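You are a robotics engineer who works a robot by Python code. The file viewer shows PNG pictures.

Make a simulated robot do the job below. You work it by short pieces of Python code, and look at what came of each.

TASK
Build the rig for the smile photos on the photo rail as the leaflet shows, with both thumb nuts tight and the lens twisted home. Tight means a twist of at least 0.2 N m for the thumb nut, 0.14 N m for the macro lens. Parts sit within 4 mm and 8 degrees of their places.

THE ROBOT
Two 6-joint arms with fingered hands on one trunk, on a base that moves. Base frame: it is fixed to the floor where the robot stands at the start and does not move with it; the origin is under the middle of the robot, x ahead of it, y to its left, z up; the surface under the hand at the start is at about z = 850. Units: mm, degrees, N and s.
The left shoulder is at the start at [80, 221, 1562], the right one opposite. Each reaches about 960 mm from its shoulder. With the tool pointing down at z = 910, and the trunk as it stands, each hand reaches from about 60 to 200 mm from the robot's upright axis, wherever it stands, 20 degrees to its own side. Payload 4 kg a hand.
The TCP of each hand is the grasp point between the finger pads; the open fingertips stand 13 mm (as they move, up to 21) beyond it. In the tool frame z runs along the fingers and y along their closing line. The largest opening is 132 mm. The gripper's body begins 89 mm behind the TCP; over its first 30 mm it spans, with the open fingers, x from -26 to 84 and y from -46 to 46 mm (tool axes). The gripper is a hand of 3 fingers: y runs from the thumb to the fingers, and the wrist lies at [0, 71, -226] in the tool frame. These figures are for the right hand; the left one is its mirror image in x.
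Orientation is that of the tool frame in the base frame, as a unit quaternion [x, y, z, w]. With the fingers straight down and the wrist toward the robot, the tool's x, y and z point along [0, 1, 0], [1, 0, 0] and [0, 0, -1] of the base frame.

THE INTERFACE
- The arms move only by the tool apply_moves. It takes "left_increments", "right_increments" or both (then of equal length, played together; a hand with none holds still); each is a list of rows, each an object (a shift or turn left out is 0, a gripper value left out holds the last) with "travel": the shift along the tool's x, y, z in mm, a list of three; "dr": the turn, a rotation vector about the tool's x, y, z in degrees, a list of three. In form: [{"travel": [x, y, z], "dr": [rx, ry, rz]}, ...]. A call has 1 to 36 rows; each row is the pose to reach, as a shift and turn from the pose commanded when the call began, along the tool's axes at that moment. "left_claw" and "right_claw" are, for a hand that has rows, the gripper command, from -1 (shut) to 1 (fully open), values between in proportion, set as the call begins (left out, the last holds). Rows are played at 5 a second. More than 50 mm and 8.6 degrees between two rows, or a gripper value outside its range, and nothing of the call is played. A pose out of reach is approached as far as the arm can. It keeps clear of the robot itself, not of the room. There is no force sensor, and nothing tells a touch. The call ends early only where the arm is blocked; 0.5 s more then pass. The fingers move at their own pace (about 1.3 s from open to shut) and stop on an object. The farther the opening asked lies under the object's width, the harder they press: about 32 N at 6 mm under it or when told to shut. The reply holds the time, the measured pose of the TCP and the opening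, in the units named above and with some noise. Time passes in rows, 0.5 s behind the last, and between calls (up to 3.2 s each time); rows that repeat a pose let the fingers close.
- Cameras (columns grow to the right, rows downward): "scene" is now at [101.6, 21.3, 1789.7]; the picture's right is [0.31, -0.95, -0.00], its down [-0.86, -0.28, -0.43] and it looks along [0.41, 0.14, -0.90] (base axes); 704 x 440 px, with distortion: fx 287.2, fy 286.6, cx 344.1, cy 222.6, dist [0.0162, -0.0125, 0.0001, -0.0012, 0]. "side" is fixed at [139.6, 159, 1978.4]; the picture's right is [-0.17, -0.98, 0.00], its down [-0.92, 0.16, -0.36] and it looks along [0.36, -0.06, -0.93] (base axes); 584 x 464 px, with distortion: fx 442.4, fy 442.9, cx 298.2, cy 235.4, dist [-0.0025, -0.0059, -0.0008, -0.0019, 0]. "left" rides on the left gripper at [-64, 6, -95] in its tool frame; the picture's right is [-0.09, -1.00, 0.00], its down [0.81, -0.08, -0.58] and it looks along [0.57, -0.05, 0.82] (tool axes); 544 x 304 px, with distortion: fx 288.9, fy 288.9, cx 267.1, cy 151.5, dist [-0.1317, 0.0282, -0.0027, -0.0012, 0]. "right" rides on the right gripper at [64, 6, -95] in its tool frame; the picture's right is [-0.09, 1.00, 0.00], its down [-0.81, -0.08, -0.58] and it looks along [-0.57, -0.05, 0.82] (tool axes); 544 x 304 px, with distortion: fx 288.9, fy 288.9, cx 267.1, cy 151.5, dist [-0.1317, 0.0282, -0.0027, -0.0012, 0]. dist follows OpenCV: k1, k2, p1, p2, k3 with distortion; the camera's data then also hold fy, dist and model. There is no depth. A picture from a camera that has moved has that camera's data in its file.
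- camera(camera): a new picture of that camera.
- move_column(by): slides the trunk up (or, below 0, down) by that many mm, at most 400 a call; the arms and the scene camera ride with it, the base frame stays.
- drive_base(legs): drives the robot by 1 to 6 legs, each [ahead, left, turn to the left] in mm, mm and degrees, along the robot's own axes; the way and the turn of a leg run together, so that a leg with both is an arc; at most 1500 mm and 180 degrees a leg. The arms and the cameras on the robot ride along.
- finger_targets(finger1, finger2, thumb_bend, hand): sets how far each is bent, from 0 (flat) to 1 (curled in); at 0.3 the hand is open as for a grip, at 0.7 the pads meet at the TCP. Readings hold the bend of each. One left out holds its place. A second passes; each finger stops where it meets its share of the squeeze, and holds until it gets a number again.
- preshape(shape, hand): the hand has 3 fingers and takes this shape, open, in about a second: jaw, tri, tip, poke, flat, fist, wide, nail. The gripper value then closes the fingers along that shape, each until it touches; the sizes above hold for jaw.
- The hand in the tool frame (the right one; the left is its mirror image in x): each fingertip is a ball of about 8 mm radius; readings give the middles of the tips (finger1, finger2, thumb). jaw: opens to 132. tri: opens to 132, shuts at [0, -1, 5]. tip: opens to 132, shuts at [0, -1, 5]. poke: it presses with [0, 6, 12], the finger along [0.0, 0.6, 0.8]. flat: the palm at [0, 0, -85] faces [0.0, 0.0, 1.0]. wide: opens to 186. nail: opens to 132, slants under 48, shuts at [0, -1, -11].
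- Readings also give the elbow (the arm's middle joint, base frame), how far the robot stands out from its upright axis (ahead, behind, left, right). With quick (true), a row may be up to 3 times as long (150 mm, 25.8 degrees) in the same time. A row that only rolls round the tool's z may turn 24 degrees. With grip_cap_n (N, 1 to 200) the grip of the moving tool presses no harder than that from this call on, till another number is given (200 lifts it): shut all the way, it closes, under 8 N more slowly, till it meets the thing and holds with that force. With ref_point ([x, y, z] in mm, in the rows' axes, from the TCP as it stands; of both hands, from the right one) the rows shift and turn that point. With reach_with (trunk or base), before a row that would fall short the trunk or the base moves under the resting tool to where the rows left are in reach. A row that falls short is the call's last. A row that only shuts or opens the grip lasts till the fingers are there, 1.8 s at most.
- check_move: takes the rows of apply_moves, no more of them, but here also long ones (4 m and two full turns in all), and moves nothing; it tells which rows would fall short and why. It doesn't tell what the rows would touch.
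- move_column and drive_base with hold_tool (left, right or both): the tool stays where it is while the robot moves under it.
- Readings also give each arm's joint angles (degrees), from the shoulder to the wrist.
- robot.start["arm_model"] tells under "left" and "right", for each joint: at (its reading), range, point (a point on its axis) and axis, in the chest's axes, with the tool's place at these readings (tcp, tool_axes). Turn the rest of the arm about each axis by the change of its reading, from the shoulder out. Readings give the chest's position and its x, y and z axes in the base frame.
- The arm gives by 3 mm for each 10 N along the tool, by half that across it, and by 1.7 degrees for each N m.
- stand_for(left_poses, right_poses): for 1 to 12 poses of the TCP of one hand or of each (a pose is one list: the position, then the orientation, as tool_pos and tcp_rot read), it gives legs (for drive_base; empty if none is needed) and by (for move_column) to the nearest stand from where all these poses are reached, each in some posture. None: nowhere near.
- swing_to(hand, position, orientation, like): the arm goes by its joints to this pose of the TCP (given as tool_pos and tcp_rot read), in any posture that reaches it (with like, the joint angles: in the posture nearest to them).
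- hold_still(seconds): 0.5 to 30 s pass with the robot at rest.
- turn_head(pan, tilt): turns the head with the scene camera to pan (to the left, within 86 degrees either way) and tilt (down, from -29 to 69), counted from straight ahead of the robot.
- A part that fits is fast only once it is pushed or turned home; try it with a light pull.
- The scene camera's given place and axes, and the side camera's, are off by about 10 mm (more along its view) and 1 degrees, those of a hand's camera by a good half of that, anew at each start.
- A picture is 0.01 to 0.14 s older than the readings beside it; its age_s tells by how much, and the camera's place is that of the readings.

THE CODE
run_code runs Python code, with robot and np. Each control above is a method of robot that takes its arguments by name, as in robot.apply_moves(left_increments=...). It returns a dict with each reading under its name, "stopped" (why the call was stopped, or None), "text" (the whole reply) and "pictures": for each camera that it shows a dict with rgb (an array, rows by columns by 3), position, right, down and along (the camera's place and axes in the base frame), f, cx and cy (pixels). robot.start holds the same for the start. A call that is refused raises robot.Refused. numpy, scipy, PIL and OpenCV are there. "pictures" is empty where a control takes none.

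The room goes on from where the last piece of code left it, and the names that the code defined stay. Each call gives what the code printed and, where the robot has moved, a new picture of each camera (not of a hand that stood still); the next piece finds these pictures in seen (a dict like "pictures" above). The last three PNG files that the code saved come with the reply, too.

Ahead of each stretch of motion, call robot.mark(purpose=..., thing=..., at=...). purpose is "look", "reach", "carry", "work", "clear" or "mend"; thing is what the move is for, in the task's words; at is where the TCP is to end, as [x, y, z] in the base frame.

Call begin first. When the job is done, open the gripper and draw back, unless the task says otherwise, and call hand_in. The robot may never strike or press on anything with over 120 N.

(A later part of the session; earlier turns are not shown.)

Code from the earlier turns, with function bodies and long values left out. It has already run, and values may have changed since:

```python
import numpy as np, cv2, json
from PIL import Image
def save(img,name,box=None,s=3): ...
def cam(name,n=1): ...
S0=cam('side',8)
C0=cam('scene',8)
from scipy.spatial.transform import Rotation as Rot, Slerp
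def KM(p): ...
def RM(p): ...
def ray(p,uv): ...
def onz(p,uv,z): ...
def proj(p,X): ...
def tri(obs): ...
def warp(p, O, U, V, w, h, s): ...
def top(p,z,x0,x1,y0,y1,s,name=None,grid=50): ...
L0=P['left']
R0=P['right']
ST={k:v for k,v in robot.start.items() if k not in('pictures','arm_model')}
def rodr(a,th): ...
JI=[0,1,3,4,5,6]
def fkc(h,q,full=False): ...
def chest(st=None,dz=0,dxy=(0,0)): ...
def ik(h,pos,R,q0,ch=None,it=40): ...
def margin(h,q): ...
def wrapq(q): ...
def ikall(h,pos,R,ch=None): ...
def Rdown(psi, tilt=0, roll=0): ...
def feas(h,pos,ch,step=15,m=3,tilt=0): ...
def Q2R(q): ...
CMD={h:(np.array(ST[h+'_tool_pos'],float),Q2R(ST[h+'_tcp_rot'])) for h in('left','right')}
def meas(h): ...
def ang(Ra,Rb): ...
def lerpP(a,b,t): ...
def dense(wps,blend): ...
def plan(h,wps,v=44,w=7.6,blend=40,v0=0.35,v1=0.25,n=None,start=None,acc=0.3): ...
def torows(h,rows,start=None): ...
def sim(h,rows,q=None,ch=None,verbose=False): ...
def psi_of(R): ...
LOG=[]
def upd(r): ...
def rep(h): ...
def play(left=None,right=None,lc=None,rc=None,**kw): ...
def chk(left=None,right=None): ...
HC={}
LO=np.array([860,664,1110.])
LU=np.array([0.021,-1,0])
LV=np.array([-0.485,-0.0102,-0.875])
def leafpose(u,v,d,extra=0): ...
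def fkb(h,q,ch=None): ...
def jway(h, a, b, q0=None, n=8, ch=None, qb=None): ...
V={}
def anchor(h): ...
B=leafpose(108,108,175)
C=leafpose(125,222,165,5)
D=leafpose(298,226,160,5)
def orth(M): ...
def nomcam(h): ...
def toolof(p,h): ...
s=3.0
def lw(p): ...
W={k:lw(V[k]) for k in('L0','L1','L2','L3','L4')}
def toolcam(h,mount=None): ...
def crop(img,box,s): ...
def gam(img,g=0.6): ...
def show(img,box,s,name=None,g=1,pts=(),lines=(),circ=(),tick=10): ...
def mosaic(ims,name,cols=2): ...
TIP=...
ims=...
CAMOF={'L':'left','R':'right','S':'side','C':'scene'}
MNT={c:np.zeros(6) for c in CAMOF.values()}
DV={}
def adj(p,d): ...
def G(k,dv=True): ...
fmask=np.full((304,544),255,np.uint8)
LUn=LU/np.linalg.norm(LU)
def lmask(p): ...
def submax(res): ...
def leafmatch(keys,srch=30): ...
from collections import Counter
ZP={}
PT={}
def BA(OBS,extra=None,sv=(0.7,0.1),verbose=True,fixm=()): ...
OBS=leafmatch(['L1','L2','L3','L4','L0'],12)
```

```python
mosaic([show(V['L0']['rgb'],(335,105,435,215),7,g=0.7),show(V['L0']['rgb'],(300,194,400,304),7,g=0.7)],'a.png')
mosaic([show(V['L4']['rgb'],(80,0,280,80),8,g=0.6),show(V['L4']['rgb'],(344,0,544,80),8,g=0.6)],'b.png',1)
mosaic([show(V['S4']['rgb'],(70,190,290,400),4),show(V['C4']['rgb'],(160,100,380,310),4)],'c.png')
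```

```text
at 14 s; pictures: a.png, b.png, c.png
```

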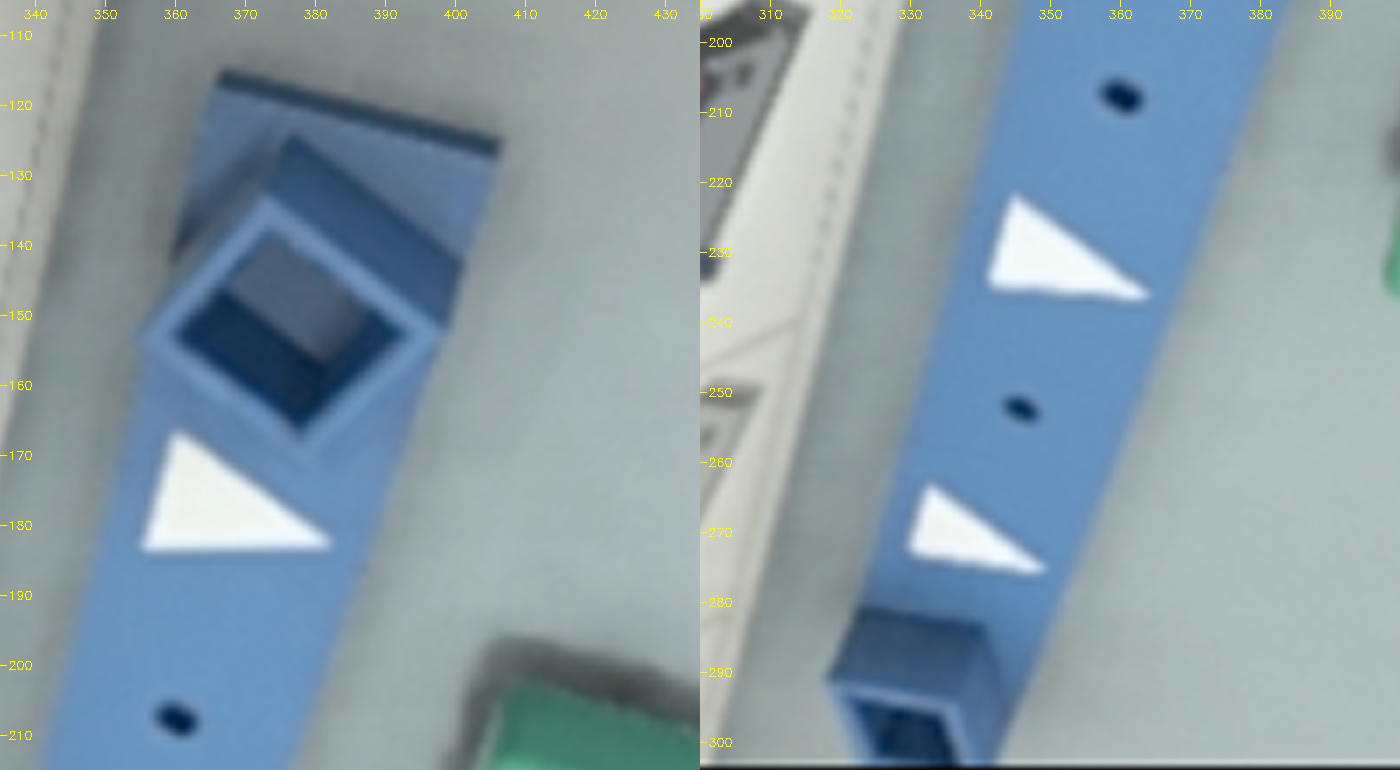

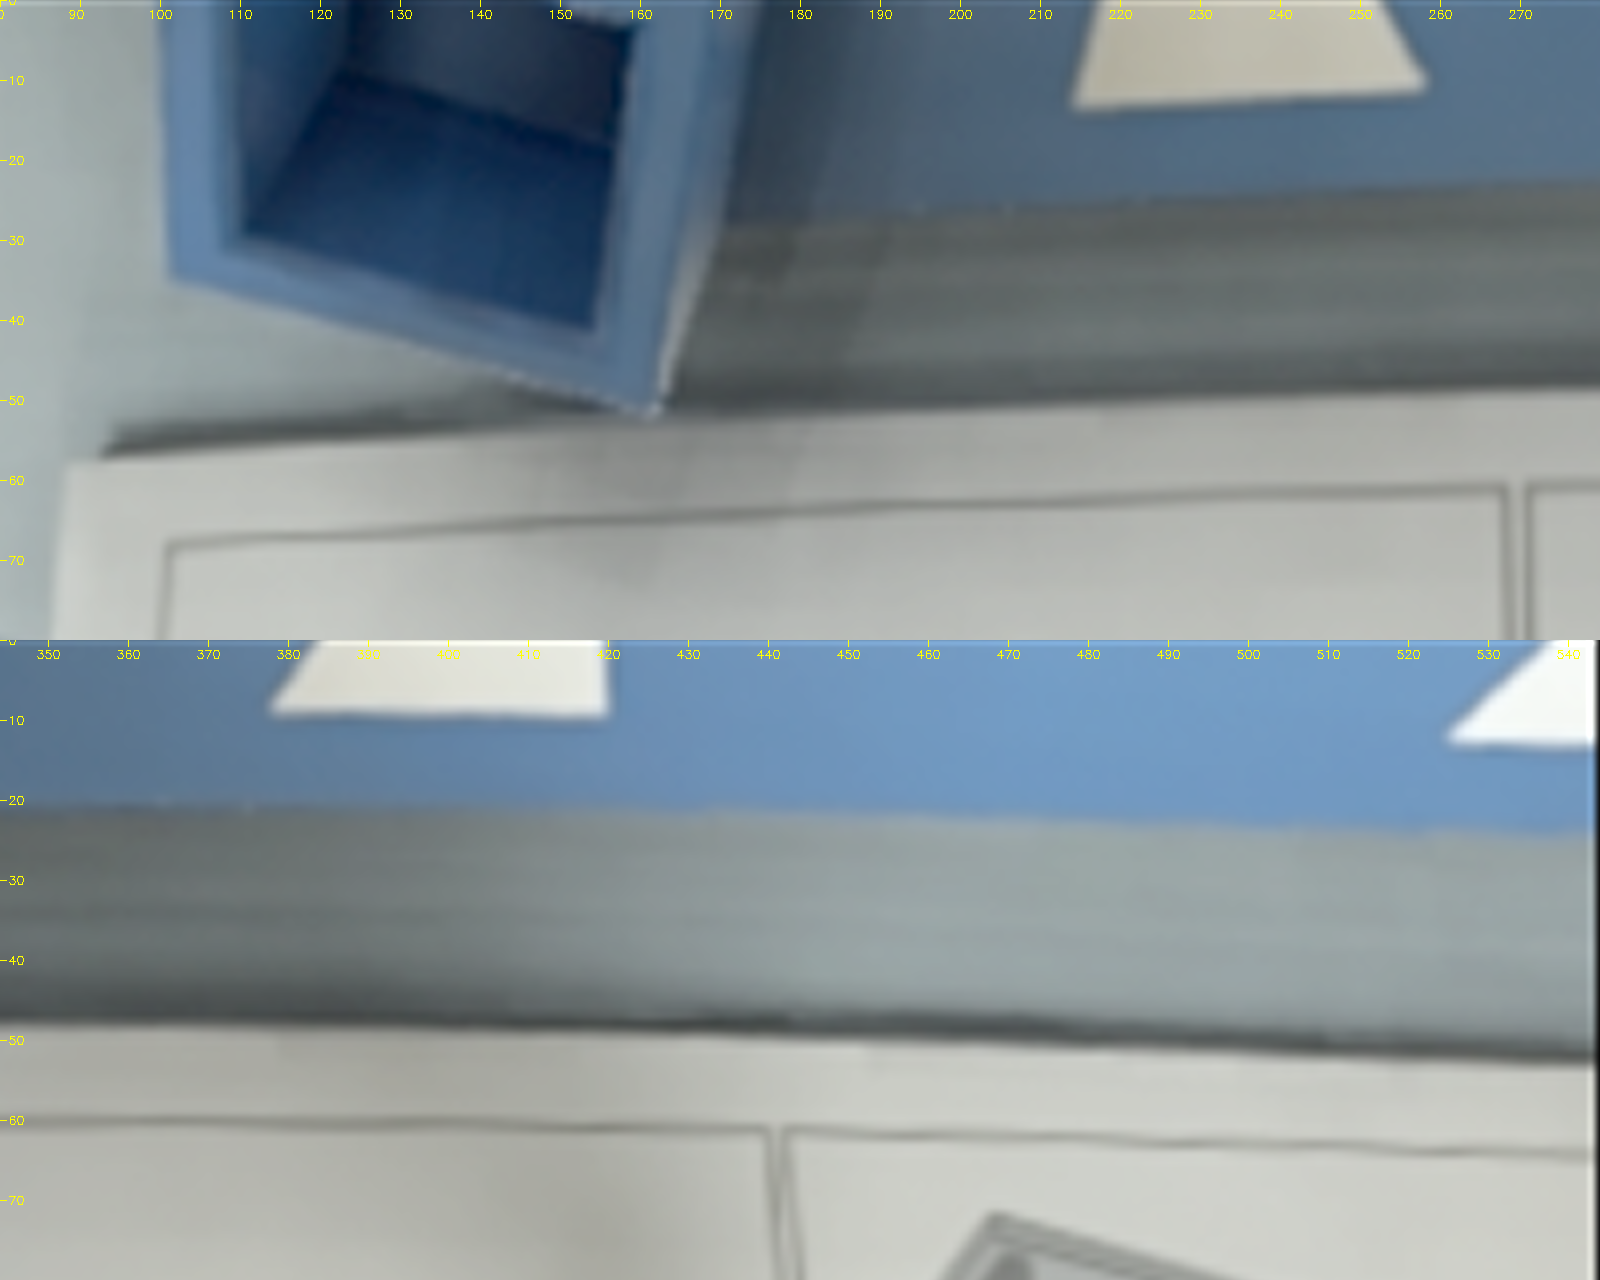

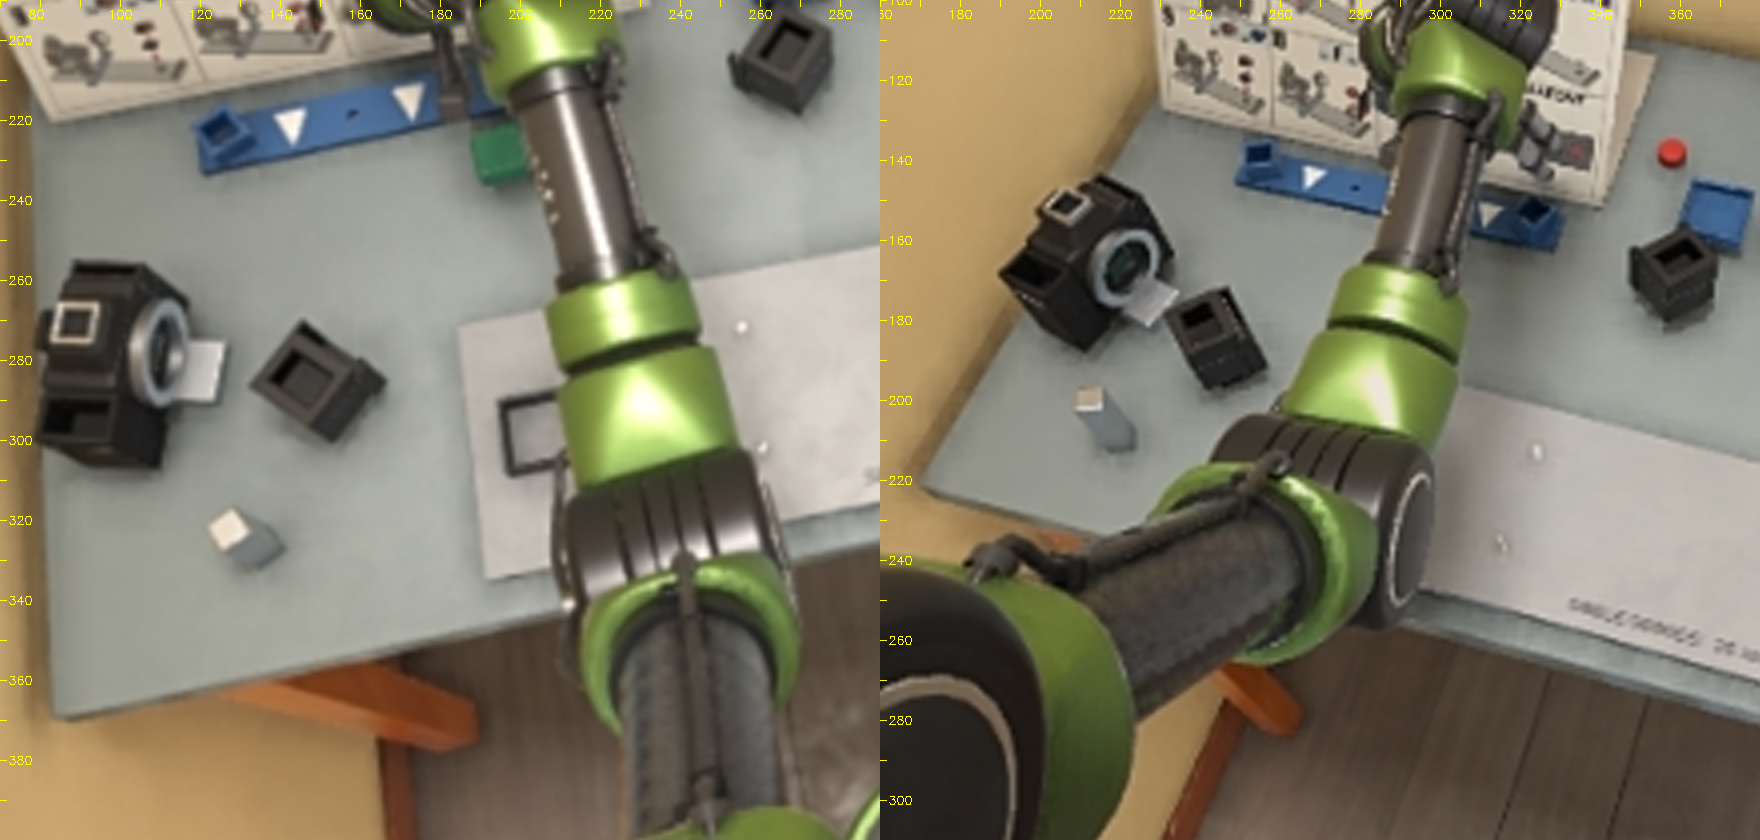

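```python
def ob(name,z=None,**kw):
    OBS.setdefault(name,{}).update({k:np.array(v,float) for k,v in kw.items()})
    if z is not None: ZP[name]=z
ob('t1a',L0=(359.8,166.3),L4=(214.0,13.6)); ob('t1b',L0=(355.0,183.6),L4=(258.7,11.2))
ob('t2a',L0=(345.0,221.6),L4=(377.5,9.3)); ob('t2b',L0=(341.2,235.0),L4=(420.2,9.7)); ob('t3a',L0=(332.6,263.0),L4=(524.7,12.7))
ob('sR1',L0=(354.3,153.2),L4=(162.5,52.0)); ob('sR2',L0=(373,133),L4=(101.2,34.7))
ob('sR1i',L0=(359.7,152.7),L4=(154.3,41.8)); ob('sR2i',L0=(373.5,138.5),L4=(110.3,29.3))
ob('h2',L0=(346,252.3),S4=(158,218.3),C4=(279,146.8))
ob('nutL',L0=(282.5,21.0),S4=(243.7,166),C4=(358,137.7),R1=(543-367/3,303-66/3))
FE={'left':[(2,(436.0,159),0),(1,(116.0,152),0),(0,(104.2,102),0),(0,(80,80.3),1),(1,(97,135),1),(2,(460,138),1)],
    'right':[(2,(120.3,163),0),(1,(417.7,159),0),(0,(429.5,114),0),(0,(451,93.9),1),(1,(437,143.3),1),(2,(100,142.3),1)]}
def fingerres(M,X=None):
    d={0:[],1:[]}
    for h in FE:
        p=adj(toolcam(h),M[h])
        for i,uv,kind in FE[h]:
            rr=ray(p,uv); v=TIP[h][i]-p['position']; d[kind].append(np.linalg.norm(v-rr*(v@rr)))
    a=np.array(d[0]);b=np.array(d[1])
    return np.r_[(a-a.mean())/0.5,(a.mean()-8.3)/0.6,(b-b.mean())/0.6,(b.mean()-8.3)/1.2]
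MNT['left']=np.array([-5.3,0,6,0,0,0.]); MNT['right']=np.array([-1,-3,-2,0,0,0.])
cov=BA(OBS,fingerres); print(fingerres(MNT))
for n in OBS:
    if not n.startswith('lf'): print(n,PT[n])
g=G('L0'); zt=np.mean([PT[n][2] for n in('t1a','t1b','t2a','t2b')]); print(zt)
for n,uv in dict(c1=(365.8,117.2),c2=(406.2,127.9),h1=(360.1,207.7),h2=(346,252.3),apex2=(364.7,236.4),sb=(376.7,124.3)).items(): print(n,onz(g,uv,zt))
for dz in(3,4,5,6): print(dz,onz(g,(366.5,115.0),zt-dz),onz(g,(406.6,125.2),zt-dz))
```

```text
left [-4.69 -2.47  8.01 -0.06  0.01  0.19] +- [0.47 0.83 1.03 0.11 0.12 0.14]
right [-1.4  -3.85 -1.47  0.33  0.23 -0.84] +- [1.14 1.21 1.18 0.39 0.38 0.23]
side [-0.65  0.56 -4.61  0.03 -0.28 -0.59] +- [ 7.55  7.55 12.03  0.34  0.35  0.41]
scene [-0.86 -1.78  4.94  0.37 -0.2  -0.  ] +- [ 7.38  7.36 10.41  0.43  0.42  0.53]
  C4 2 rms 0.11 max 0.1 nutL [-0.01 -0.01  0.01  0.   -0.   -0.  ]
  L0 89 rms 0.15 max 0.8 sR1 [-0.23 -0.15  0.03  0.    0.02  0.01]
  L1 66 rms 0.06 max 0.1 lf1147_551 [ 0.61 -0.22  0.17  0.   -0.03  0.01]
  L2 31 rms 0.06 max 0.2 lf543_556 [ 0.07  0.41 -1.29  0.01 -0.03 -0.09]
  L3 33 rms 0.06 max 0.2 lf543_556 [-0.34  0.73  1.24 -0.03 -0.    0.03]
  L4 55 rms 0.09 max 0.3 sR1 [-0.3  -0.91 -0.26  0.02  0.04  0.02]
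  R1 1 rms 0.10 max 0.1 nutL [ 0.07 -0.07 -0.01  0.01  0.01 -0.01]
  S4 2 rms 0.11 max 0.1 h2 
[-0.09 -0.27  0.16  0.12 -0.01  0.1  -0.69 -0.75  0.02  0.83 -0.5  -0.03  0.43  0.24]
t1a [707.24 331.27 858.  ]
t1b [705.7  353.8  858.25]
t2a [702.16 413.44 857.87]
t2b [700.08 435.29 859.15]
t3a [696.98 496.31 857.47]
sR1 [715.71 307.05 877.6 ]
sR2 [704.96 280.39 878.06]
sR1i [710.46 304.37 876.94]
sR2i [702.83 285.57 877.34]
h2 [686.44 463.71 857.27]
nutL [810.7  209.43 861.09]
858.3170626974239
c1 [716.57 277.37 858.32]
c2 [679.62 275.24 858.32]
h1 [691.72 383.   858.32]
h2 [686.45 462.42 858.32]
apex2 [674.13 422.15 858.32]
sb [705.15 280.83 858.32]
3 [716.8  276.41 855.32] [679.98 273.98 855.32]
4 [716.89 276.86 854.32] [679.92 274.42 854.32]
5 [716.97 277.31 853.32] [679.86 274.86 853.32]
6 [717.05 277.76 852.32] [679.8  275.3  852.32]
at 14 s; pictures: none, as the robot has not moved
```

```python
g=G('L4'); print('leaflet foot',onz(g,(400,48.5),853),onz(g,(150,53),853))
S=G('S4');Cc=G('C4')
print('left foot',onz(S,(188,367),0),onz(S,(178,377),0),onz(Cc,(262,283),0),'right foot',onz(S,(393,328),0),onz(S,(388,320),0))
print('base',tri([(S,(306,404)),(Cc,(325,345))]),tri([(S,(377.5,390.5)),(Cc,(383,366))]),onz(S,(340,371),300))
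print('wall',onz(S,(165,400),0),'counter',tri([(S,(492,279)),(Cc,(522,312))]))
print('studs',onz(S,(255.5,271.5),880),onz(S,(260.5,301.7),880),onz(Cc,(324.2,212.5),880),onz(Cc,(315.2,235.7),880))
def best(h,pos,R,ch,flip=False):
    s=[(margin(h,q),q) for q in ikall(h,pos,R,ch) if (q[5]<0)!=flip]
    if not s: return None
    m,q=max(s,key=lambda a:a[0]); return int(m),q[JI].round().astype(int).tolist()
for dz,dx in[(0,0),(-70,0),(0,100),(60,100),(130,100),(60,130)]:
    ch=chest(dz=dz,dxy=(dx,0)); print('dz',dz-130,'dx',dx)
    for psi in(-112,-22,68):
        print('   ',psi,best('left',(697,297,872),Rdown(psi),ch),best('left',(568,213,910),Rdown(psi+87),ch))
    print('    nut',feas('left',(810,209,865),ch),' stud',feas('left',(400,213,880),ch),feas('left',(483,213,880),ch),'R',feas('right',(400,213,880),ch),feas('right',(483,213,880),ch))
```

```text
leaflet foot [728.39 436.97 853.  ] [734.8  289.03 853.  ]
left foot [381.7  602.37   0.  ] [347.45 647.56   0.  ] [349.54 614.96   0.  ] right foot [ 398.85 -309.91    0.  ] [ 437.22 -296.29    0.  ]
base (array([146.58, 131.19, 274.92]), [2.6, 2.6]) (array([ 148.11, -135.53,  262.8 ]), [3.6, 3.6]) [239.51 -10.43 300.  ]
wall [263.76 707.49   0.  ] counter (array([ 364.84, -383.88,  870.73]), [4.4, 4.4])
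studs [483.25 215.88 880.  ] [402.36 213.63 880.  ] [476.52 215.09 880.  ] [395.4  213.59 880.  ]
dz -130 dx 0
    -112 (41, [1, 36, 51, -38, -73, -106]) (-20, [-4, 28, 71, -19, -135, -30])
    -22 None (-4, [6, 23, 79, 39, -119, 73])
    68 None (19, [3, 8, 100, 18, -72, 152])
    nut ........................  stud .#####+...........+##### .#####+...........+####+ R ###..######+........+### ###.+########......#####
dz -200 dx 0
    -112 (31, [1, 35, 64, -37, -83, -114]) (-30, [-4, 30, 80, -24, -145, -37])
    -22 None (-12, [6, 25, 88, 44, -127, 82])
    68 (8, [12, 53, 31, 34, -107, 59]) (16, [3, 11, 108, 18, -83, 156])
    nut .#.....................#  stud .####+.............+###+ .+###+.............+###+ R ###..#####+..........+## ###.+#####+.........+###
dz -130 dx 100
    -112 (32, [1, 17, 81, -37, -82, -113]) (-28, [-5, 12, 95, -22, -143, -33])
    -22 (-8, [5, 35, 53, -20, -123, -33]) (-9, [8, 7, 101, 41, -125, 77])
    68 (1, [15, 30, 62, 34, -114, 61]) (20, [4, -7, 117, 19, -74, 152])
    nut .#####............######  stud .#####+...........+##### .#####+...........+##### R ####.+#####+..........## ###+.######+.........###
dz -70 dx 100
    -112 (41, [1, 18, 70, -38, -74, -107]) (-18, [-5, 11, 86, -18, -134, -28])
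    -22 (4, [5, 39, 35, -18, -110, -28]) (-2, [8, 6, 92, 37, -117, 69])
    68 (11, [15, 32, 47, 32, -104, 55]) (23, [4, -8, 108, 20, -65, 148])
    nut .###+...............####  stud .######..........+###### .######+.........+###### R ####.+######+.......+### ###+.#######+++..+++####
dz 0 dx 100
    -112 (50, [1, 22, 53, -41, -63, -98]) (-7, [-5, 12, 73, -15, -122, -24])
    -22 None (7, [8, 7, 79, 35, -107, 62])
    68 None (28, [4, -8, 96, 23, -54, 143])
    nut ........................  stud .#######+.......+####### .#######+.......+####### R ####.################### ###+.#######.........###
dz -70 dx 130
    -112 (39, [1, 13, 77, -38, -75, -108]) (-20, [-5, 7, 92, -18, -135, -29])
    -22 (-1, [5, 31, 50, -19, -116, -30]) (-3, [8, 2, 97, 38, -118, 69])
    68 (7, [15, 26, 58, 32, -108, 56]) (24, [4, -13, 112, 20, -65, 148])
    nut .#####.............#####  stud .######..........+###### .######..........+###### R ####.+######+........+## ####.#######+......++###
at 14 s; pictures: none, as the robot has not moved
```

```python
g=G('L0'); cs=onz(g,np.array([(373.0,133.0),(354.3,153.2),(377.7,168.6),(399.2,152.7)]),877.8); print(cs,cs.mean(0))
def sq(cs):
    e=np.roll(cs,-1,0)-cs; a=np.degrees(np.arctan2(e[:,1],e[:,0])); print('edges',np.linalg.norm(e,axis=1),a,'centre',cs.mean(0))
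sq(cs)
def claw(w): return w/66.-1
NV={'L':5,'R':2,'S':5,'C':5}
TV={}
def snap(c,n=5):
    k=c+str(NV[c]); NV[c]+=1; h=CAMOF[c]; p=cam(h,n); p['st']=dict(ST)
    if c in'LR':
        # pose of the view: mean of the picture's own pose and the tool readings
        pc,Rc=toolof(p,h); pm,Rm=meas(h); pa,Ra=lerpP((pc,Rc),(pm,Rm),0.5); Ra=lerpP((pc,Rc),(pm,Rm),0.3)[1]
        p['position']=pa+Ra@HC[h][0]; p['right'],p['down'],p['along']=(Ra@HC[h][1]).T; p['cmd']=CMD[h]; p['tool']=(pa,Ra)
        print(k,'tool',pa,'-cmd',pa-CMD[h][0],np.degrees(Rot.from_matrix(Ra@CMD[h][1].T).as_rotvec()))
    V[k]=p; return k
c0=cs.mean(0)
X=(np.array([c0[0],c0[1],912.]),Rdown(-112))
rl=plan('left',[X]); sim('left',rl)
robot.mark(purpose='reach',thing='flash bracket',at=[round(c0[0]),round(c0[1]),881])
r=play(rl,lc=claw(54)); print(ST['left_fingertips'])
k=snap('L')
show(V[k]['rgb'],(0,0,544,304),3,'a.png',g=0.7,pts=proj(G(k),cs),tick=20);
```

```text
[[705.   280.55 877.8 ]
 [715.04 306.4  877.8 ]
 [690.4  313.57 877.8 ]
 [678.39 290.53 877.8 ]] [697.21 297.76 877.8 ]
edges [27.74 25.66 25.98 28.42] [  68.78  163.77 -117.54  -20.57] centre [697.21 297.76 877.8 ]
left rows 6 min margin 36 at 5, end 36, ik err 0.0, max dq 5 end q [   1.   35.   59.  -37.  -79. -111.]
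t 15.4
 left pos [695.6 297.9 910.7] err [-1.61  0.14 -1.3 ] rot err [ 0.29 -0.29 -0.04] psi -112.0 w 43.8 q [   1.   34.   62.  -37.  -80. -111.]
[[-12.0, 28.6, 3.7], [12.2, 28.9, 3.9], [0.2, -27.4, 1.6]]
L5 tool [696.08 298.4  911.17] -cmd [-1.13  0.64 -0.83] [ 0.18 -0.27  0.06]
at 15 s; pictures: scene, left, side, a.png
```

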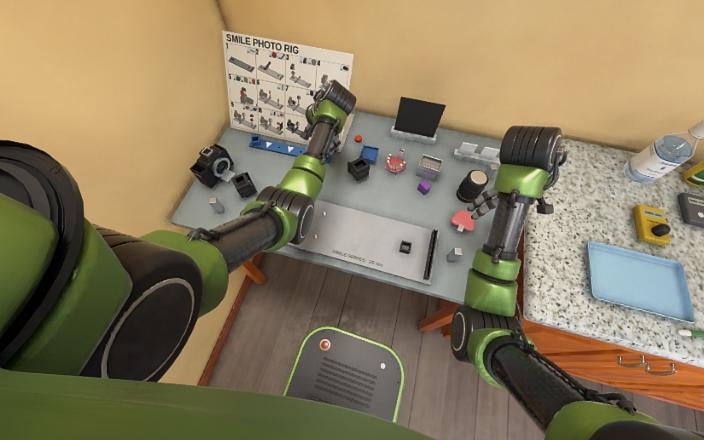

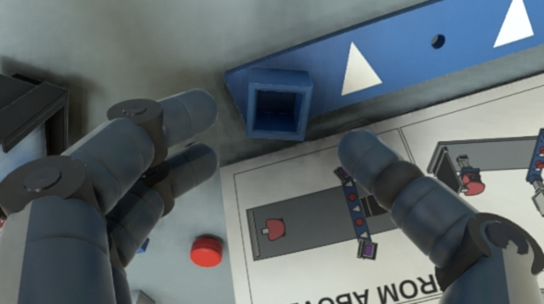

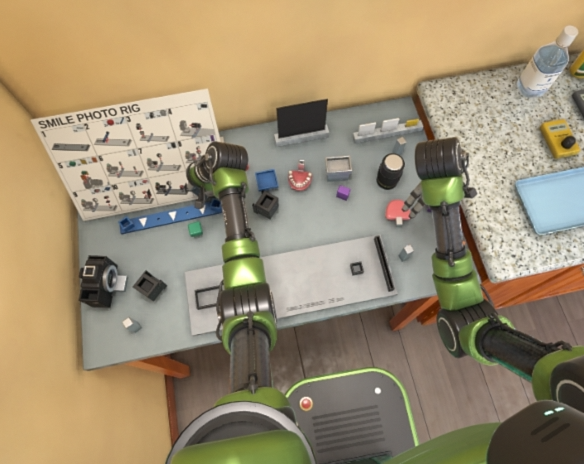

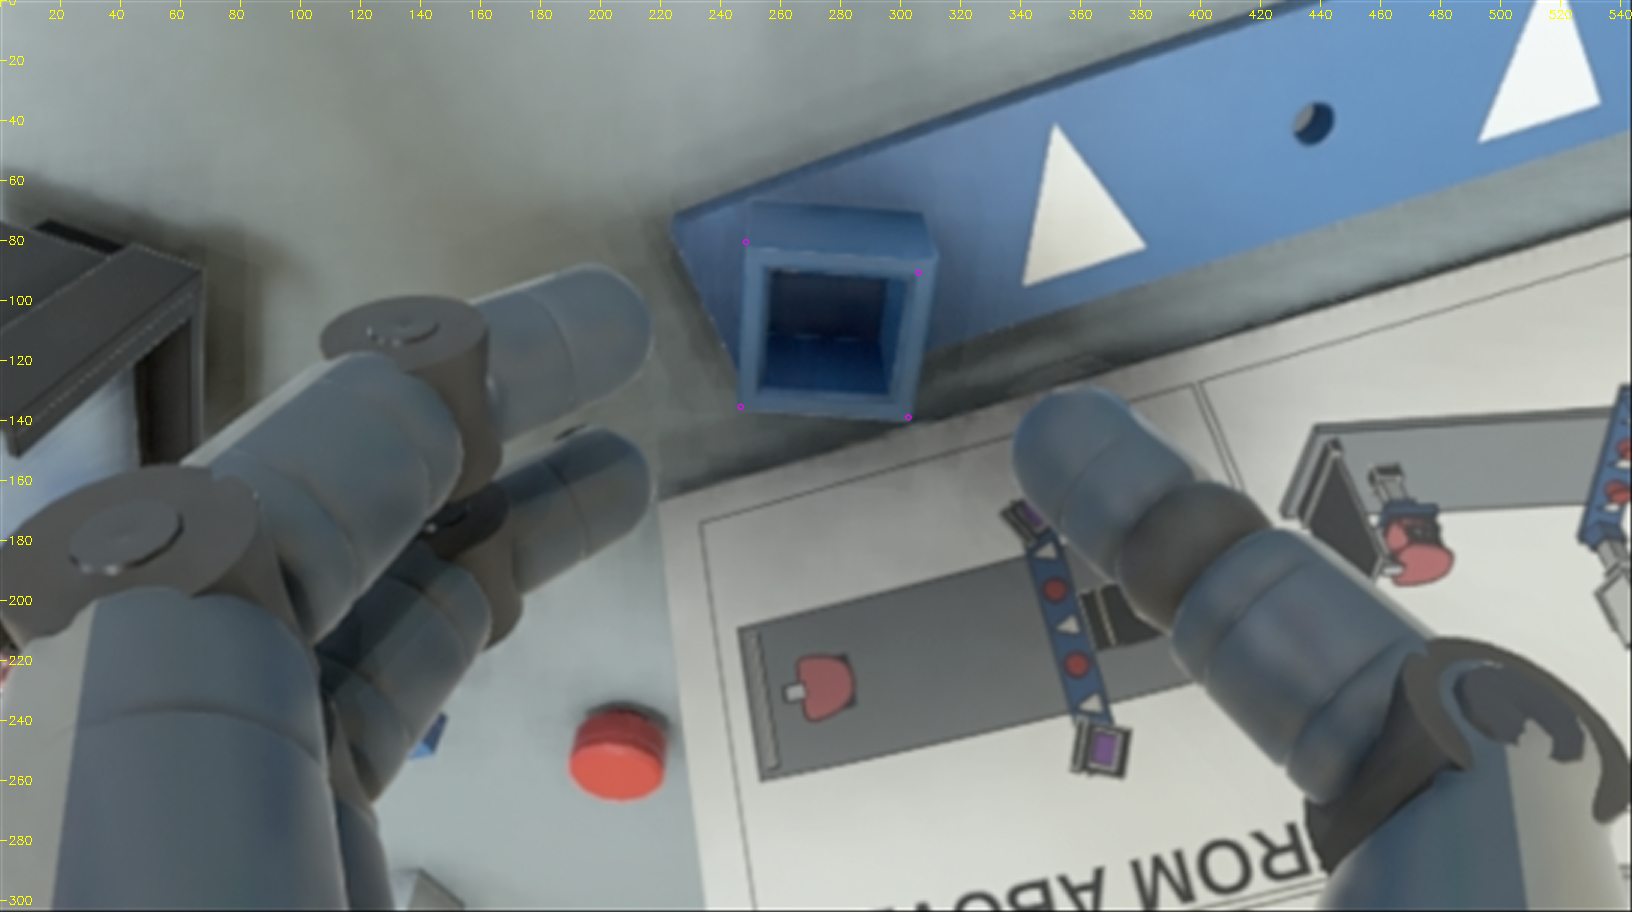

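```python
def Rz(a): return Rot.from_euler('z',a,degrees=True).as_matrix()
class Model:
    def __init__(s): s.seg=[]; s.occ=[]; s.cyl=[]; s.ocyl=[]
    def line(s,a,b): s.seg.append((np.array(a,float),np.array(b,float))); return s
    def poly(s,pts):
        for i in range(len(pts)): s.line(pts[i],pts[(i+1)%len(pts)])
        return s
    def rect(s,c,wx,wy,z,a=0):
        P_=[np.r_[c[:2],z]+Rz(a)@[i*wx/2,j*wy/2,0] for i,j in((-1,-1),(1,-1),(1,1),(-1,1))]; s.poly(P_); return P_
    def box(s,c,wx,wy,z0,z1,a=0,top=True,bot=True,vert=True,occ=True):
        P_=[np.r_[c[:2],0]+Rz(a)@[i*wx/2,j*wy/2,0] for i,j in((-1,-1),(1,-1),(1,1),(-1,1))]
        if top: s.poly([p+[0,0,z1] for p in P_])
        if bot: s.poly([p+[0,0,z0] for p in P_])
        if vert:
            for p in P_: s.line(p+[0,0,z0],p+[0,0,z1])
        if occ: s.occ.append((np.r_[c[:2],(z0+z1)/2],Rz(a),np.array([wx,wy,z1-z0])/2))
        return s
    def circle(s,c,r,z,n=20): return s.poly([[c[0]+r*np.cos(t),c[1]+r*np.sin(t),z] for t in np.arange(n)*2*np.pi/n])
    def cylinder(s,c,r,z0,z1,top=True,bot=True,side=True,n=28):
        if top: s.circle(c,r,z1,n)
        if bot: s.circle(c,r,z0,n)
        if side: s.cyl.append((np.r_[c[:2],z0],np.r_[c[:2],z1],r))
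        s.ocyl.append((np.r_[c[:2],z0],np.r_[c[:2],z1],r)); return s
    def moved(s,p,R):
        m=Model(); p=np.array(p,float); m.seg=[(R@a+p,R@b+p) for a,b in s.seg]; m.occ=[(R@c+p,R@A,h) for c,A,h in s.occ]
        m.cyl=[(R@a+p,R@b+p,r) for a,b,r in s.cyl]; m.ocyl=[(R@a+p,R@b+p,r) for a,b,r in s.ocyl]; return m
    def __add__(s,o):
        m=Model(); m.seg=s.seg+o.seg; m.occ=s.occ+o.occ; m.cyl=s.cyl+o.cyl; m.ocyl=s.ocyl+o.ocyl; return m
    def segs(s,o):
        L=list(s.seg)
        for a,b,r in s.cyl:
            ax=(b-a)/np.linalg.norm(b-a); v=o-a; v=v-ax*(v@ax); d=np.linalg.norm(v); v/=d; w=np.cross(ax,v); c=min(r/d,1)
            for sg in(1,-1):
                off=r*(v*c+sg*w*np.sqrt(1-c*c)); L.append((a+off,b+off))
        return np.array(L)
    def visible(s,o,X):
        ok=np.ones(len(X),bool)
        for c,A,h in s.occ:
            h=h-0.12; a=(X-c)@A; d=(o-X)@A; d[np.abs(d)<1e-9]=1e-9
            t1=(-h-a)/d; t2=(h-a)/d; tn=np.minimum(t1,t2).max(1); tf=np.maximum(t1,t2).min(1)
            ok&=~((tn<tf)&(tf>0)&(tn<1))
        for a,b,r in s.ocyl:
            Lh=np.linalg.norm(b-a); ax=(b-a)/Lh; p=X-a; d=o-X; pz=p@ax; dz=d@ax; dz[np.abs(dz)<1e-9]=1e-9
            pr=p-np.outer(pz,ax); dr=d-np.outer(dz,ax); A_=(dr*dr).sum(1)+1e-9; B_=(pr*dr).sum(1); C_=(pr*pr).sum(1)-(r*0.985-0.05)**2
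            disc=B_*B_-A_*C_; sq_=np.sqrt(np.maximum(disc,0)); t1=(0.1-pz)/dz; t2=(Lh-0.1-pz)/dz
            tn=np.maximum((-B_-sq_)/A_,np.minimum(t1,t2)); tf=np.minimum((-B_+sq_)/A_,np.maximum(t1,t2))
            ok&=~((disc>0)&(tn<tf)&(tf>0)&(tn<1))
        return ok
from scipy.ndimage import map_coordinates
MASK={}
def samples(m,g,k,step=2.5):
    Sg=m.segs(g['position']); uv=proj(g,Sg.reshape(-1,3)).reshape(-1,2,2); I=[];T=[]
    for i,(a,b) in enumerate(uv):
        L3=np.linalg.norm(Sg[i,0]-Sg[i,1]); Lp=np.linalg.norm(a-b) if min(a[0],b[0])>-5000 else L3*2
        n=max(1,int(Lp/step)); t=(np.arange(n)+0.5)/n
        if n>5: t=t[(t*Lp>1.8)&((1-t)*Lp>1.8)]
        I+=[i]*len(t); T+=list(t)
    I=np.array(I);T=np.array(T); X=Sg[I,0]+(Sg[I,1]-Sg[I,0])*T[:,None]; u=proj(g,X)
    H,Wd=g['rgb'].shape[:2]; ok=(u[:,0]>3)&(u[:,0]<Wd-4)&(u[:,1]>3)&(u[:,1]<H-4)&m.visible(g['position'],X)
    mk=getmask(k)
    if mk is not None: ok[ok]&=mk[u[ok,1].round().astype(int),u[ok,0].round().astype(int)]>0
    I,T,X,u=I[ok],T[ok],X[ok],u[ok]
    d=Sg[I,1]-Sg[I,0]; tg=proj(g,X+0.05*d/np.linalg.norm(d,axis=1,keepdims=True))-u; tg/=np.linalg.norm(tg,axis=1,keepdims=True)+1e-12
    return I,T,u,tg
def getmask(k): return MASK.get(k)
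def findedges(img,u,tg,srch,thr):
    nr=np.c_[-tg[:,1],tg[:,0]]; s=np.arange(-srch-1,srch+1.01,0.25)
    pr=0
    for t in(-1.2,0,1.2):
        Pp=u[:,None,:]+s[None,:,None]*nr[:,None,:]+t*tg[:,None,:]
        pr=pr+np.stack([map_coordinates(img[...,c],[Pp[...,1],Pp[...,0]],order=1,mode='nearest') for c in range(3)],-1)/3
    gm=np.linalg.norm(pr[:,4:]-pr[:,:-4],axis=2); s=s[2:-2]
    pk=np.zeros_like(gm,bool); pk[:,1:-1]=(gm[:,1:-1]>=gm[:,:-2])&(gm[:,1:-1]>gm[:,2:])
    sc=np.where(pk&(gm>thr),np.sqrt(gm)*np.exp(-0.5*(s/(0.6*srch+0.3))**2),0); j=sc.argmax(1); ok=sc.max(1)>0; r_=np.arange(len(j)); j=np.clip(j,2,len(s)-3)
    a,b,c=gm[r_,j-2],gm[r_,j],gm[r_,j+2]; den=a-2*b+c; off=s[j]+np.clip(np.where(den<-1e-6,0.25*(a-c)/np.minimum(den,-1e-6),0),-0.4,0.4)
    return u+off[:,None]*nr,nr,ok
def fit(fn,x0,views,sig=None,srch=(5,3,2,1.5),thr=3.0,verbose=True,cams=None):
    names=list(x0); x=np.array([x0[n] for n in names],float); xi=x.copy(); sg=np.array([(sig or {}).get(n,30) for n in names],float)
    gs={k:(cams or {}).get(k) or G(k) for k in views}; imgs={k:cv2.GaussianBlur((255*(V[k]['rgb']/255.)**0.7).astype(np.float32),(0,0),0.5) for k in views}
    import inspect
    two=len(inspect.signature(fn).parameters)>1
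    mk=lambda x,k:fn(dict(zip(names,x)),k) if two else fn(dict(zip(names,x)))
    for sr in srch:
        data={}
        for k in views:
            I,T,u,tg=samples(mk(x,k),gs[k],k)
            if len(I)==0: continue
            e,nr,ok=findedges(imgs[k],u,tg,sr,thr); data[k]=(I[ok],T[ok],e[ok],nr[ok],len(I))
        def res(x):
            r=[]; m0=None if two else mk(x,None)
            for k,(I,T,e,nr,_) in data.items():
                Sg=(mk(x,k) if two else m0).segs(gs[k]['position']); X=Sg[I,0]+(Sg[I,1]-Sg[I,0])*T[:,None]; r.append(((proj(gs[k],X)-e)*nr).sum(1))
            return np.concatenate(r)
        for it in range(4):
            r0=res(x); J=np.array([(res(x+1e-3*np.eye(len(x))[j])-r0)/1e-3 for j in range(len(x))]).T
            w=1/(1+(r0/(0.25*sr+0.1))**2)/1.0**2
            H=J.T@(J*w[:,None])+np.diag(1/sg**2); x=x-np.linalg.solve(H,J.T@(w*r0)+(x-xi)/sg**2)
    r0=res(x); sd=np.sqrt(np.diag(np.linalg.inv(H)))
    if verbose: print(' '.join('%s=%.2f(%.2f)'%(n,v,s_) for n,v,s_ in zip(names,x,sd)),'| n',{k:(len(d[0]),d[4]) for k,d in data.items()},'med %.2f'%np.median(np.abs(r0)))
    return dict(zip(names,x))
def overlay(m,k,s=4,pad=25,box=None,g=None,gm=0.7,name=None,maxw=800,extra=None):
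    g=g or G(k); I,T,u,tg=samples(m,g,k,step=1.6)
    if box is None:
        H,Wd=g['rgb'].shape[:2]
        box=(max(0,int(u[:,0].min()-pad)),max(0,int(u[:,1].min()-pad)),min(Wd,int(u[:,0].max()+pad)),min(H,int(u[:,1].max()+pad))) if len(u) else (0,0,Wd,H)
    s=min(s,maxw/(box[2]-box[0]),maxw/(box[3]-box[1]))
    im=show(V[k]['rgb'],box,s,g=gm,tick=20 if s<5 else 10)
    for p in u: cv2.circle(im,(int((p[0]-box[0])*s*16),int((p[1]-box[1])*s*16)),10,(0,255,0),-1,cv2.LINE_AA,4)
    if extra is not None:
        for p in samples(extra,g,None,step=1.6)[2]: cv2.circle(im,(int((p[0]-box[0])*s*16),int((p[1]-box[1])*s*16)),10,(255,0,255),-1,cv2.LINE_AA,4)
    if name: Image.fromarray(im).save(name)
    return im
# finger joints
p=adj(toolcam('left'),MNT['left'])
def onx(p,uv,x):
    d=ray(p,uv); return p['position']+d*(x-p['position'][0])/d[0]
print('distal hub',onx(p,(135,109),-23),'mid hub',onx(p,(42,178),-25),'open distal',onx(p,(50,113),-23),'thumb mid',onx(p,(503,236),-14),ST['left_bend'])
MASK['L5']=np.full((304,544),255,np.uint8); cv2.fillPoly(MASK['L5'],[np.array([[0,150],[100,95],[200,84],[222,100],[222,170],[130,304],[0,304]]),np.array([[334,150],[350,125],[380,125],[544,230],[544,304],[430,304]])],0)
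MASK['L0']=fmask; MASK['L4']=fmask
def bracket(d):
    # local frame: x along the arrows, y along the bar, z=0 on the plate's top
    m=Model().box((0,0),d['w'],d['L'],-d['t'],0)
    for sg in(1,-1):
        m.box((0,sg*d['s']),d['so'],d['so'],0,d['sh'],-sg*d['sa'],bot=False); m.rect((0,sg*d['s']),d['si'],d['si'],d['sh']-0.6,-sg*d['sa']); m.circle((0,sg*d['hs']),d['hr'],0,12)
    for y in(-d['ts'],0,d['ts']): m.poly([(d['tx1'],y,0.1),(d['tx0'],y+d['tw'],0.1),(d['tx0'],y-d['tw'],0.1)])
    return m
BR=dict(x=689.1,y=422.8,z=858.3,a=183.56,w=37,L=294,t=5,s=125,so=28,si=21,sh=19.5,sa=25,hs=40,hr=3.3,ts=81,tx1=15,tx0=-12,tw=11)
fb=lambda d:bracket(d).moved((d['x'],d['y'],d['z']),Rz(d['a']))
BR=fit(fb,BR,['L0','L4','L5'])
mosaic([overlay(fb(BR),'L5',maxw=1100),overlay(fb(BR),'L0',maxw=600)],'a.png')
```

```text
distal hub [-23.    43.22 -17.36] mid hub [-25.    48.79 -49.69] open distal [-23.    65.04 -22.63] thumb mid [-14.   -50.49 -48.3 ] [0.58, 0.58, 0.57]
x=689.05(0.09) y=424.65(1.08) z=857.69(0.14) a=183.66(0.02) w=38.09(0.07) L=297.02(2.17) t=0.00(0.09) s=126.45(1.08) so=28.33(0.10) si=21.00(30.00) sh=20.65(0.17) sa=24.45(0.34) hs=40.00(30.00) hr=3.30(30.00) ts=81.00(30.00) tx1=15.00(30.00) tx0=-12.00(30.00) tw=11.00(30.00) | n {'L0': (365, 367), 'L4': (388, 388), 'L5': (506, 508)} med 0.18
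at 15 s; pictures: none, as the robot has not moved
```

```python
def bracket(d):
    m=Model().box((0,0),d['w'],d['L'],-d['t'],0)
    for sg in(1,-1):
        m.box((0,sg*d['s']),d['so'],d['so'],0,d['sh'],-sg*d['sa'],bot=False); m.rect((0,sg*d['s']),d['si'],d['si'],d['sh'],-sg*d['sa']); m.circle((0,sg*d['hs']),d['hr'],0,12)
    for y in(-d['ts'],0,d['ts']): m.poly([(d['tx1'],y,0.1),(d['tx0'],y+d['tw'],0.1),(d['tx0'],y-d['tw'],0.1)])
    return m
BR.update(t=5,y=423,s=125,L=294,ts=82)
BR=fit(fb,BR,['L0','L4','L5'],sig={'t':0.05},srch=(4,2.5,1.5))
BR=fit(fb,BR,['L0','L4','L5'],srch=(1.2,1.2))
mosaic([overlay(fb(BR),'L5',maxw=1100),overlay(fb(BR),'L0',maxw=600)],'a.png')
```

```text
x=689.05(0.07) y=424.03(0.14) z=857.71(0.15) a=183.65(0.03) w=38.16(0.08) L=296.05(0.38) t=5.02(0.05) s=125.79(0.16) so=28.53(0.11) si=20.55(0.12) sh=19.82(0.15) sa=24.40(0.33) hs=40.45(0.24) hr=3.48(0.16) ts=82.58(0.14) tx1=14.17(0.37) tx0=-12.38(0.08) tw=11.29(0.12) | n {'L0': (347, 348), 'L4': (312, 312), 'L5': (541, 545)} med 0.23
x=689.02(0.07) y=423.89(0.14) z=857.91(0.15) a=183.64(0.03) w=38.01(0.09) L=295.29(0.39) t=7.30(0.26) s=125.62(0.17) so=28.58(0.11) si=20.54(0.12) sh=19.58(0.15) sa=24.24(0.34) hs=40.40(0.24) hr=3.51(0.16) ts=82.47(0.14) tx1=14.19(0.37) tx0=-12.32(0.09) tw=11.27(0.13) | n {'L0': (339, 342), 'L4': (314, 314), 'L5': (524, 550)} med 0.17
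at 15 s; pictures: none, as the robot has not moved
```

```python
def mosaic(ims,name,cols=2):
    rows=[ims[i:i+cols] for i in range(0,len(ims),cols)]
    R_=[]
    for r_ in rows:
        H=max(i.shape[0] for i in r_); R_.append(np.hstack([np.pad(i,((0,H-i.shape[0]),(0,4),(0,0))) for i in r_]))
    Wd=max(i.shape[1] for i in R_); M=np.vstack([np.pad(i,((0,4),(0,Wd-i.shape[1]),(0,0))) for i in R_])
    f=min(1,1800/max(M.shape[:2]))
    if f<1: M=cv2.resize(M,None,fx=f,fy=f,interpolation=cv2.INTER_AREA)
    Image.fromarray(M).save(name)
mosaic([overlay(fb(BR),'L5',maxw=1100),overlay(fb(BR),'L0',maxw=600)],'a.png')
```

```text
at 15 s; pictures: a.png
```

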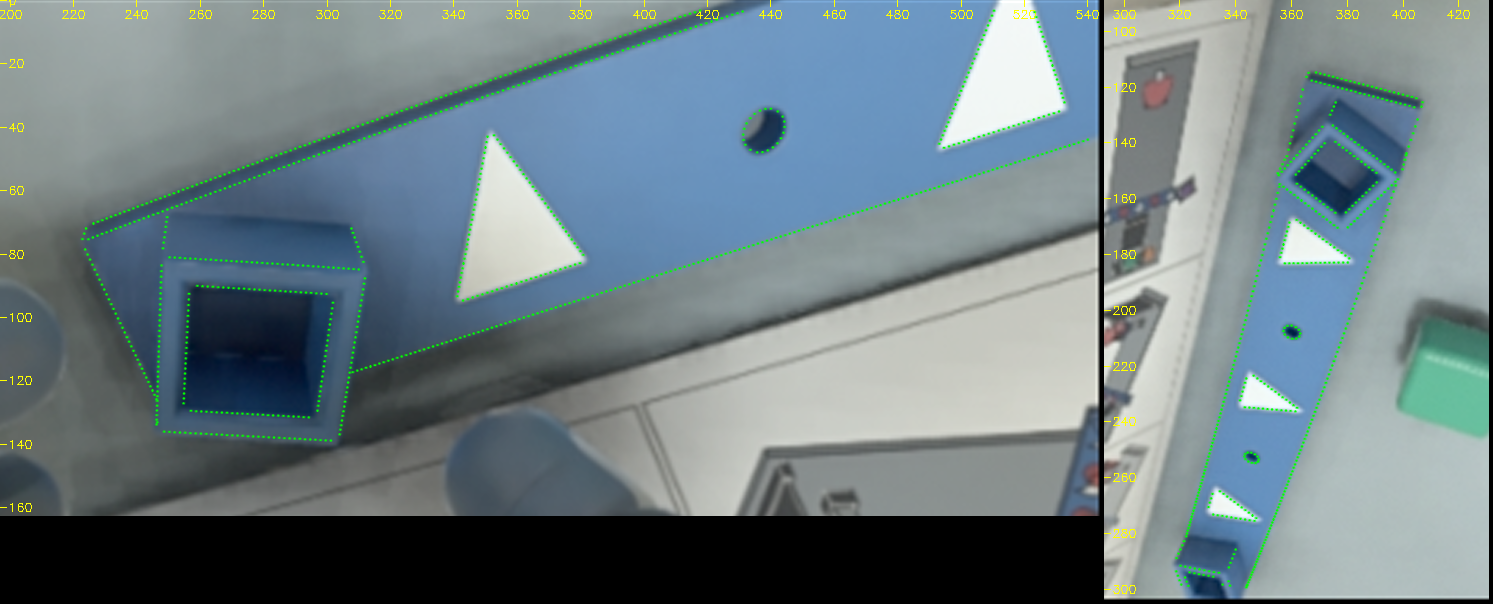

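```python
def shift(h,d,dr=(0,0,0)): CMD[h]=(CMD[h][0]+np.array(d,float),Rot.from_rotvec(np.radians(dr)).as_matrix()@CMD[h][1])
shift('left',(-1.2,0.5,-0.8),(0.1,-0.1,0.1))
def grip(h,c,n=1,**kw):
    r=play(**{h:[CMD[h]]*n,h[0]+'c':c},**kw); print('  tips',ST[h+'_fingertips'],ST[h+'_bend']); return r
X=(np.array([697.0,298.5,872.8]),Rdown(-110.6))
r=play(plan('left',[X],v=20))
r=grip('left',-1)
k=snap('L')
show(V[k]['rgb'],(150,0,544,220),3,'a.png',g=0.7,tick=20);
```

```text
t 16.9
 left pos [697.2 298.3 872.9] err [ 0.2 -0.2  0.1] rot err [ 0.11 -0.02 -0.13] psi -110.7 w 53.5 q [   1.   35.   53.  -38.  -75. -106.]
t 18.5
 left pos [697.6 298.1 872.9] err [ 0.6 -0.4  0.1] rot err [ 0.   -0.   -0.27] psi -110.9 w 26.9 q [   1.   35.   53.  -38.  -75. -106.]
  tips [[-12.6, 20.5, 3.7], [12.1, 20.1, 5.0], [-0.3, -20.2, 3.5]] [0.63, 0.63, 0.62]
L6 tool [697.01 298.61 872.66] -cmd [ 0.01  0.11 -0.14] [ 0.02  0.04 -0.29]
at 19 s; pictures: scene, left, side, a.png
```

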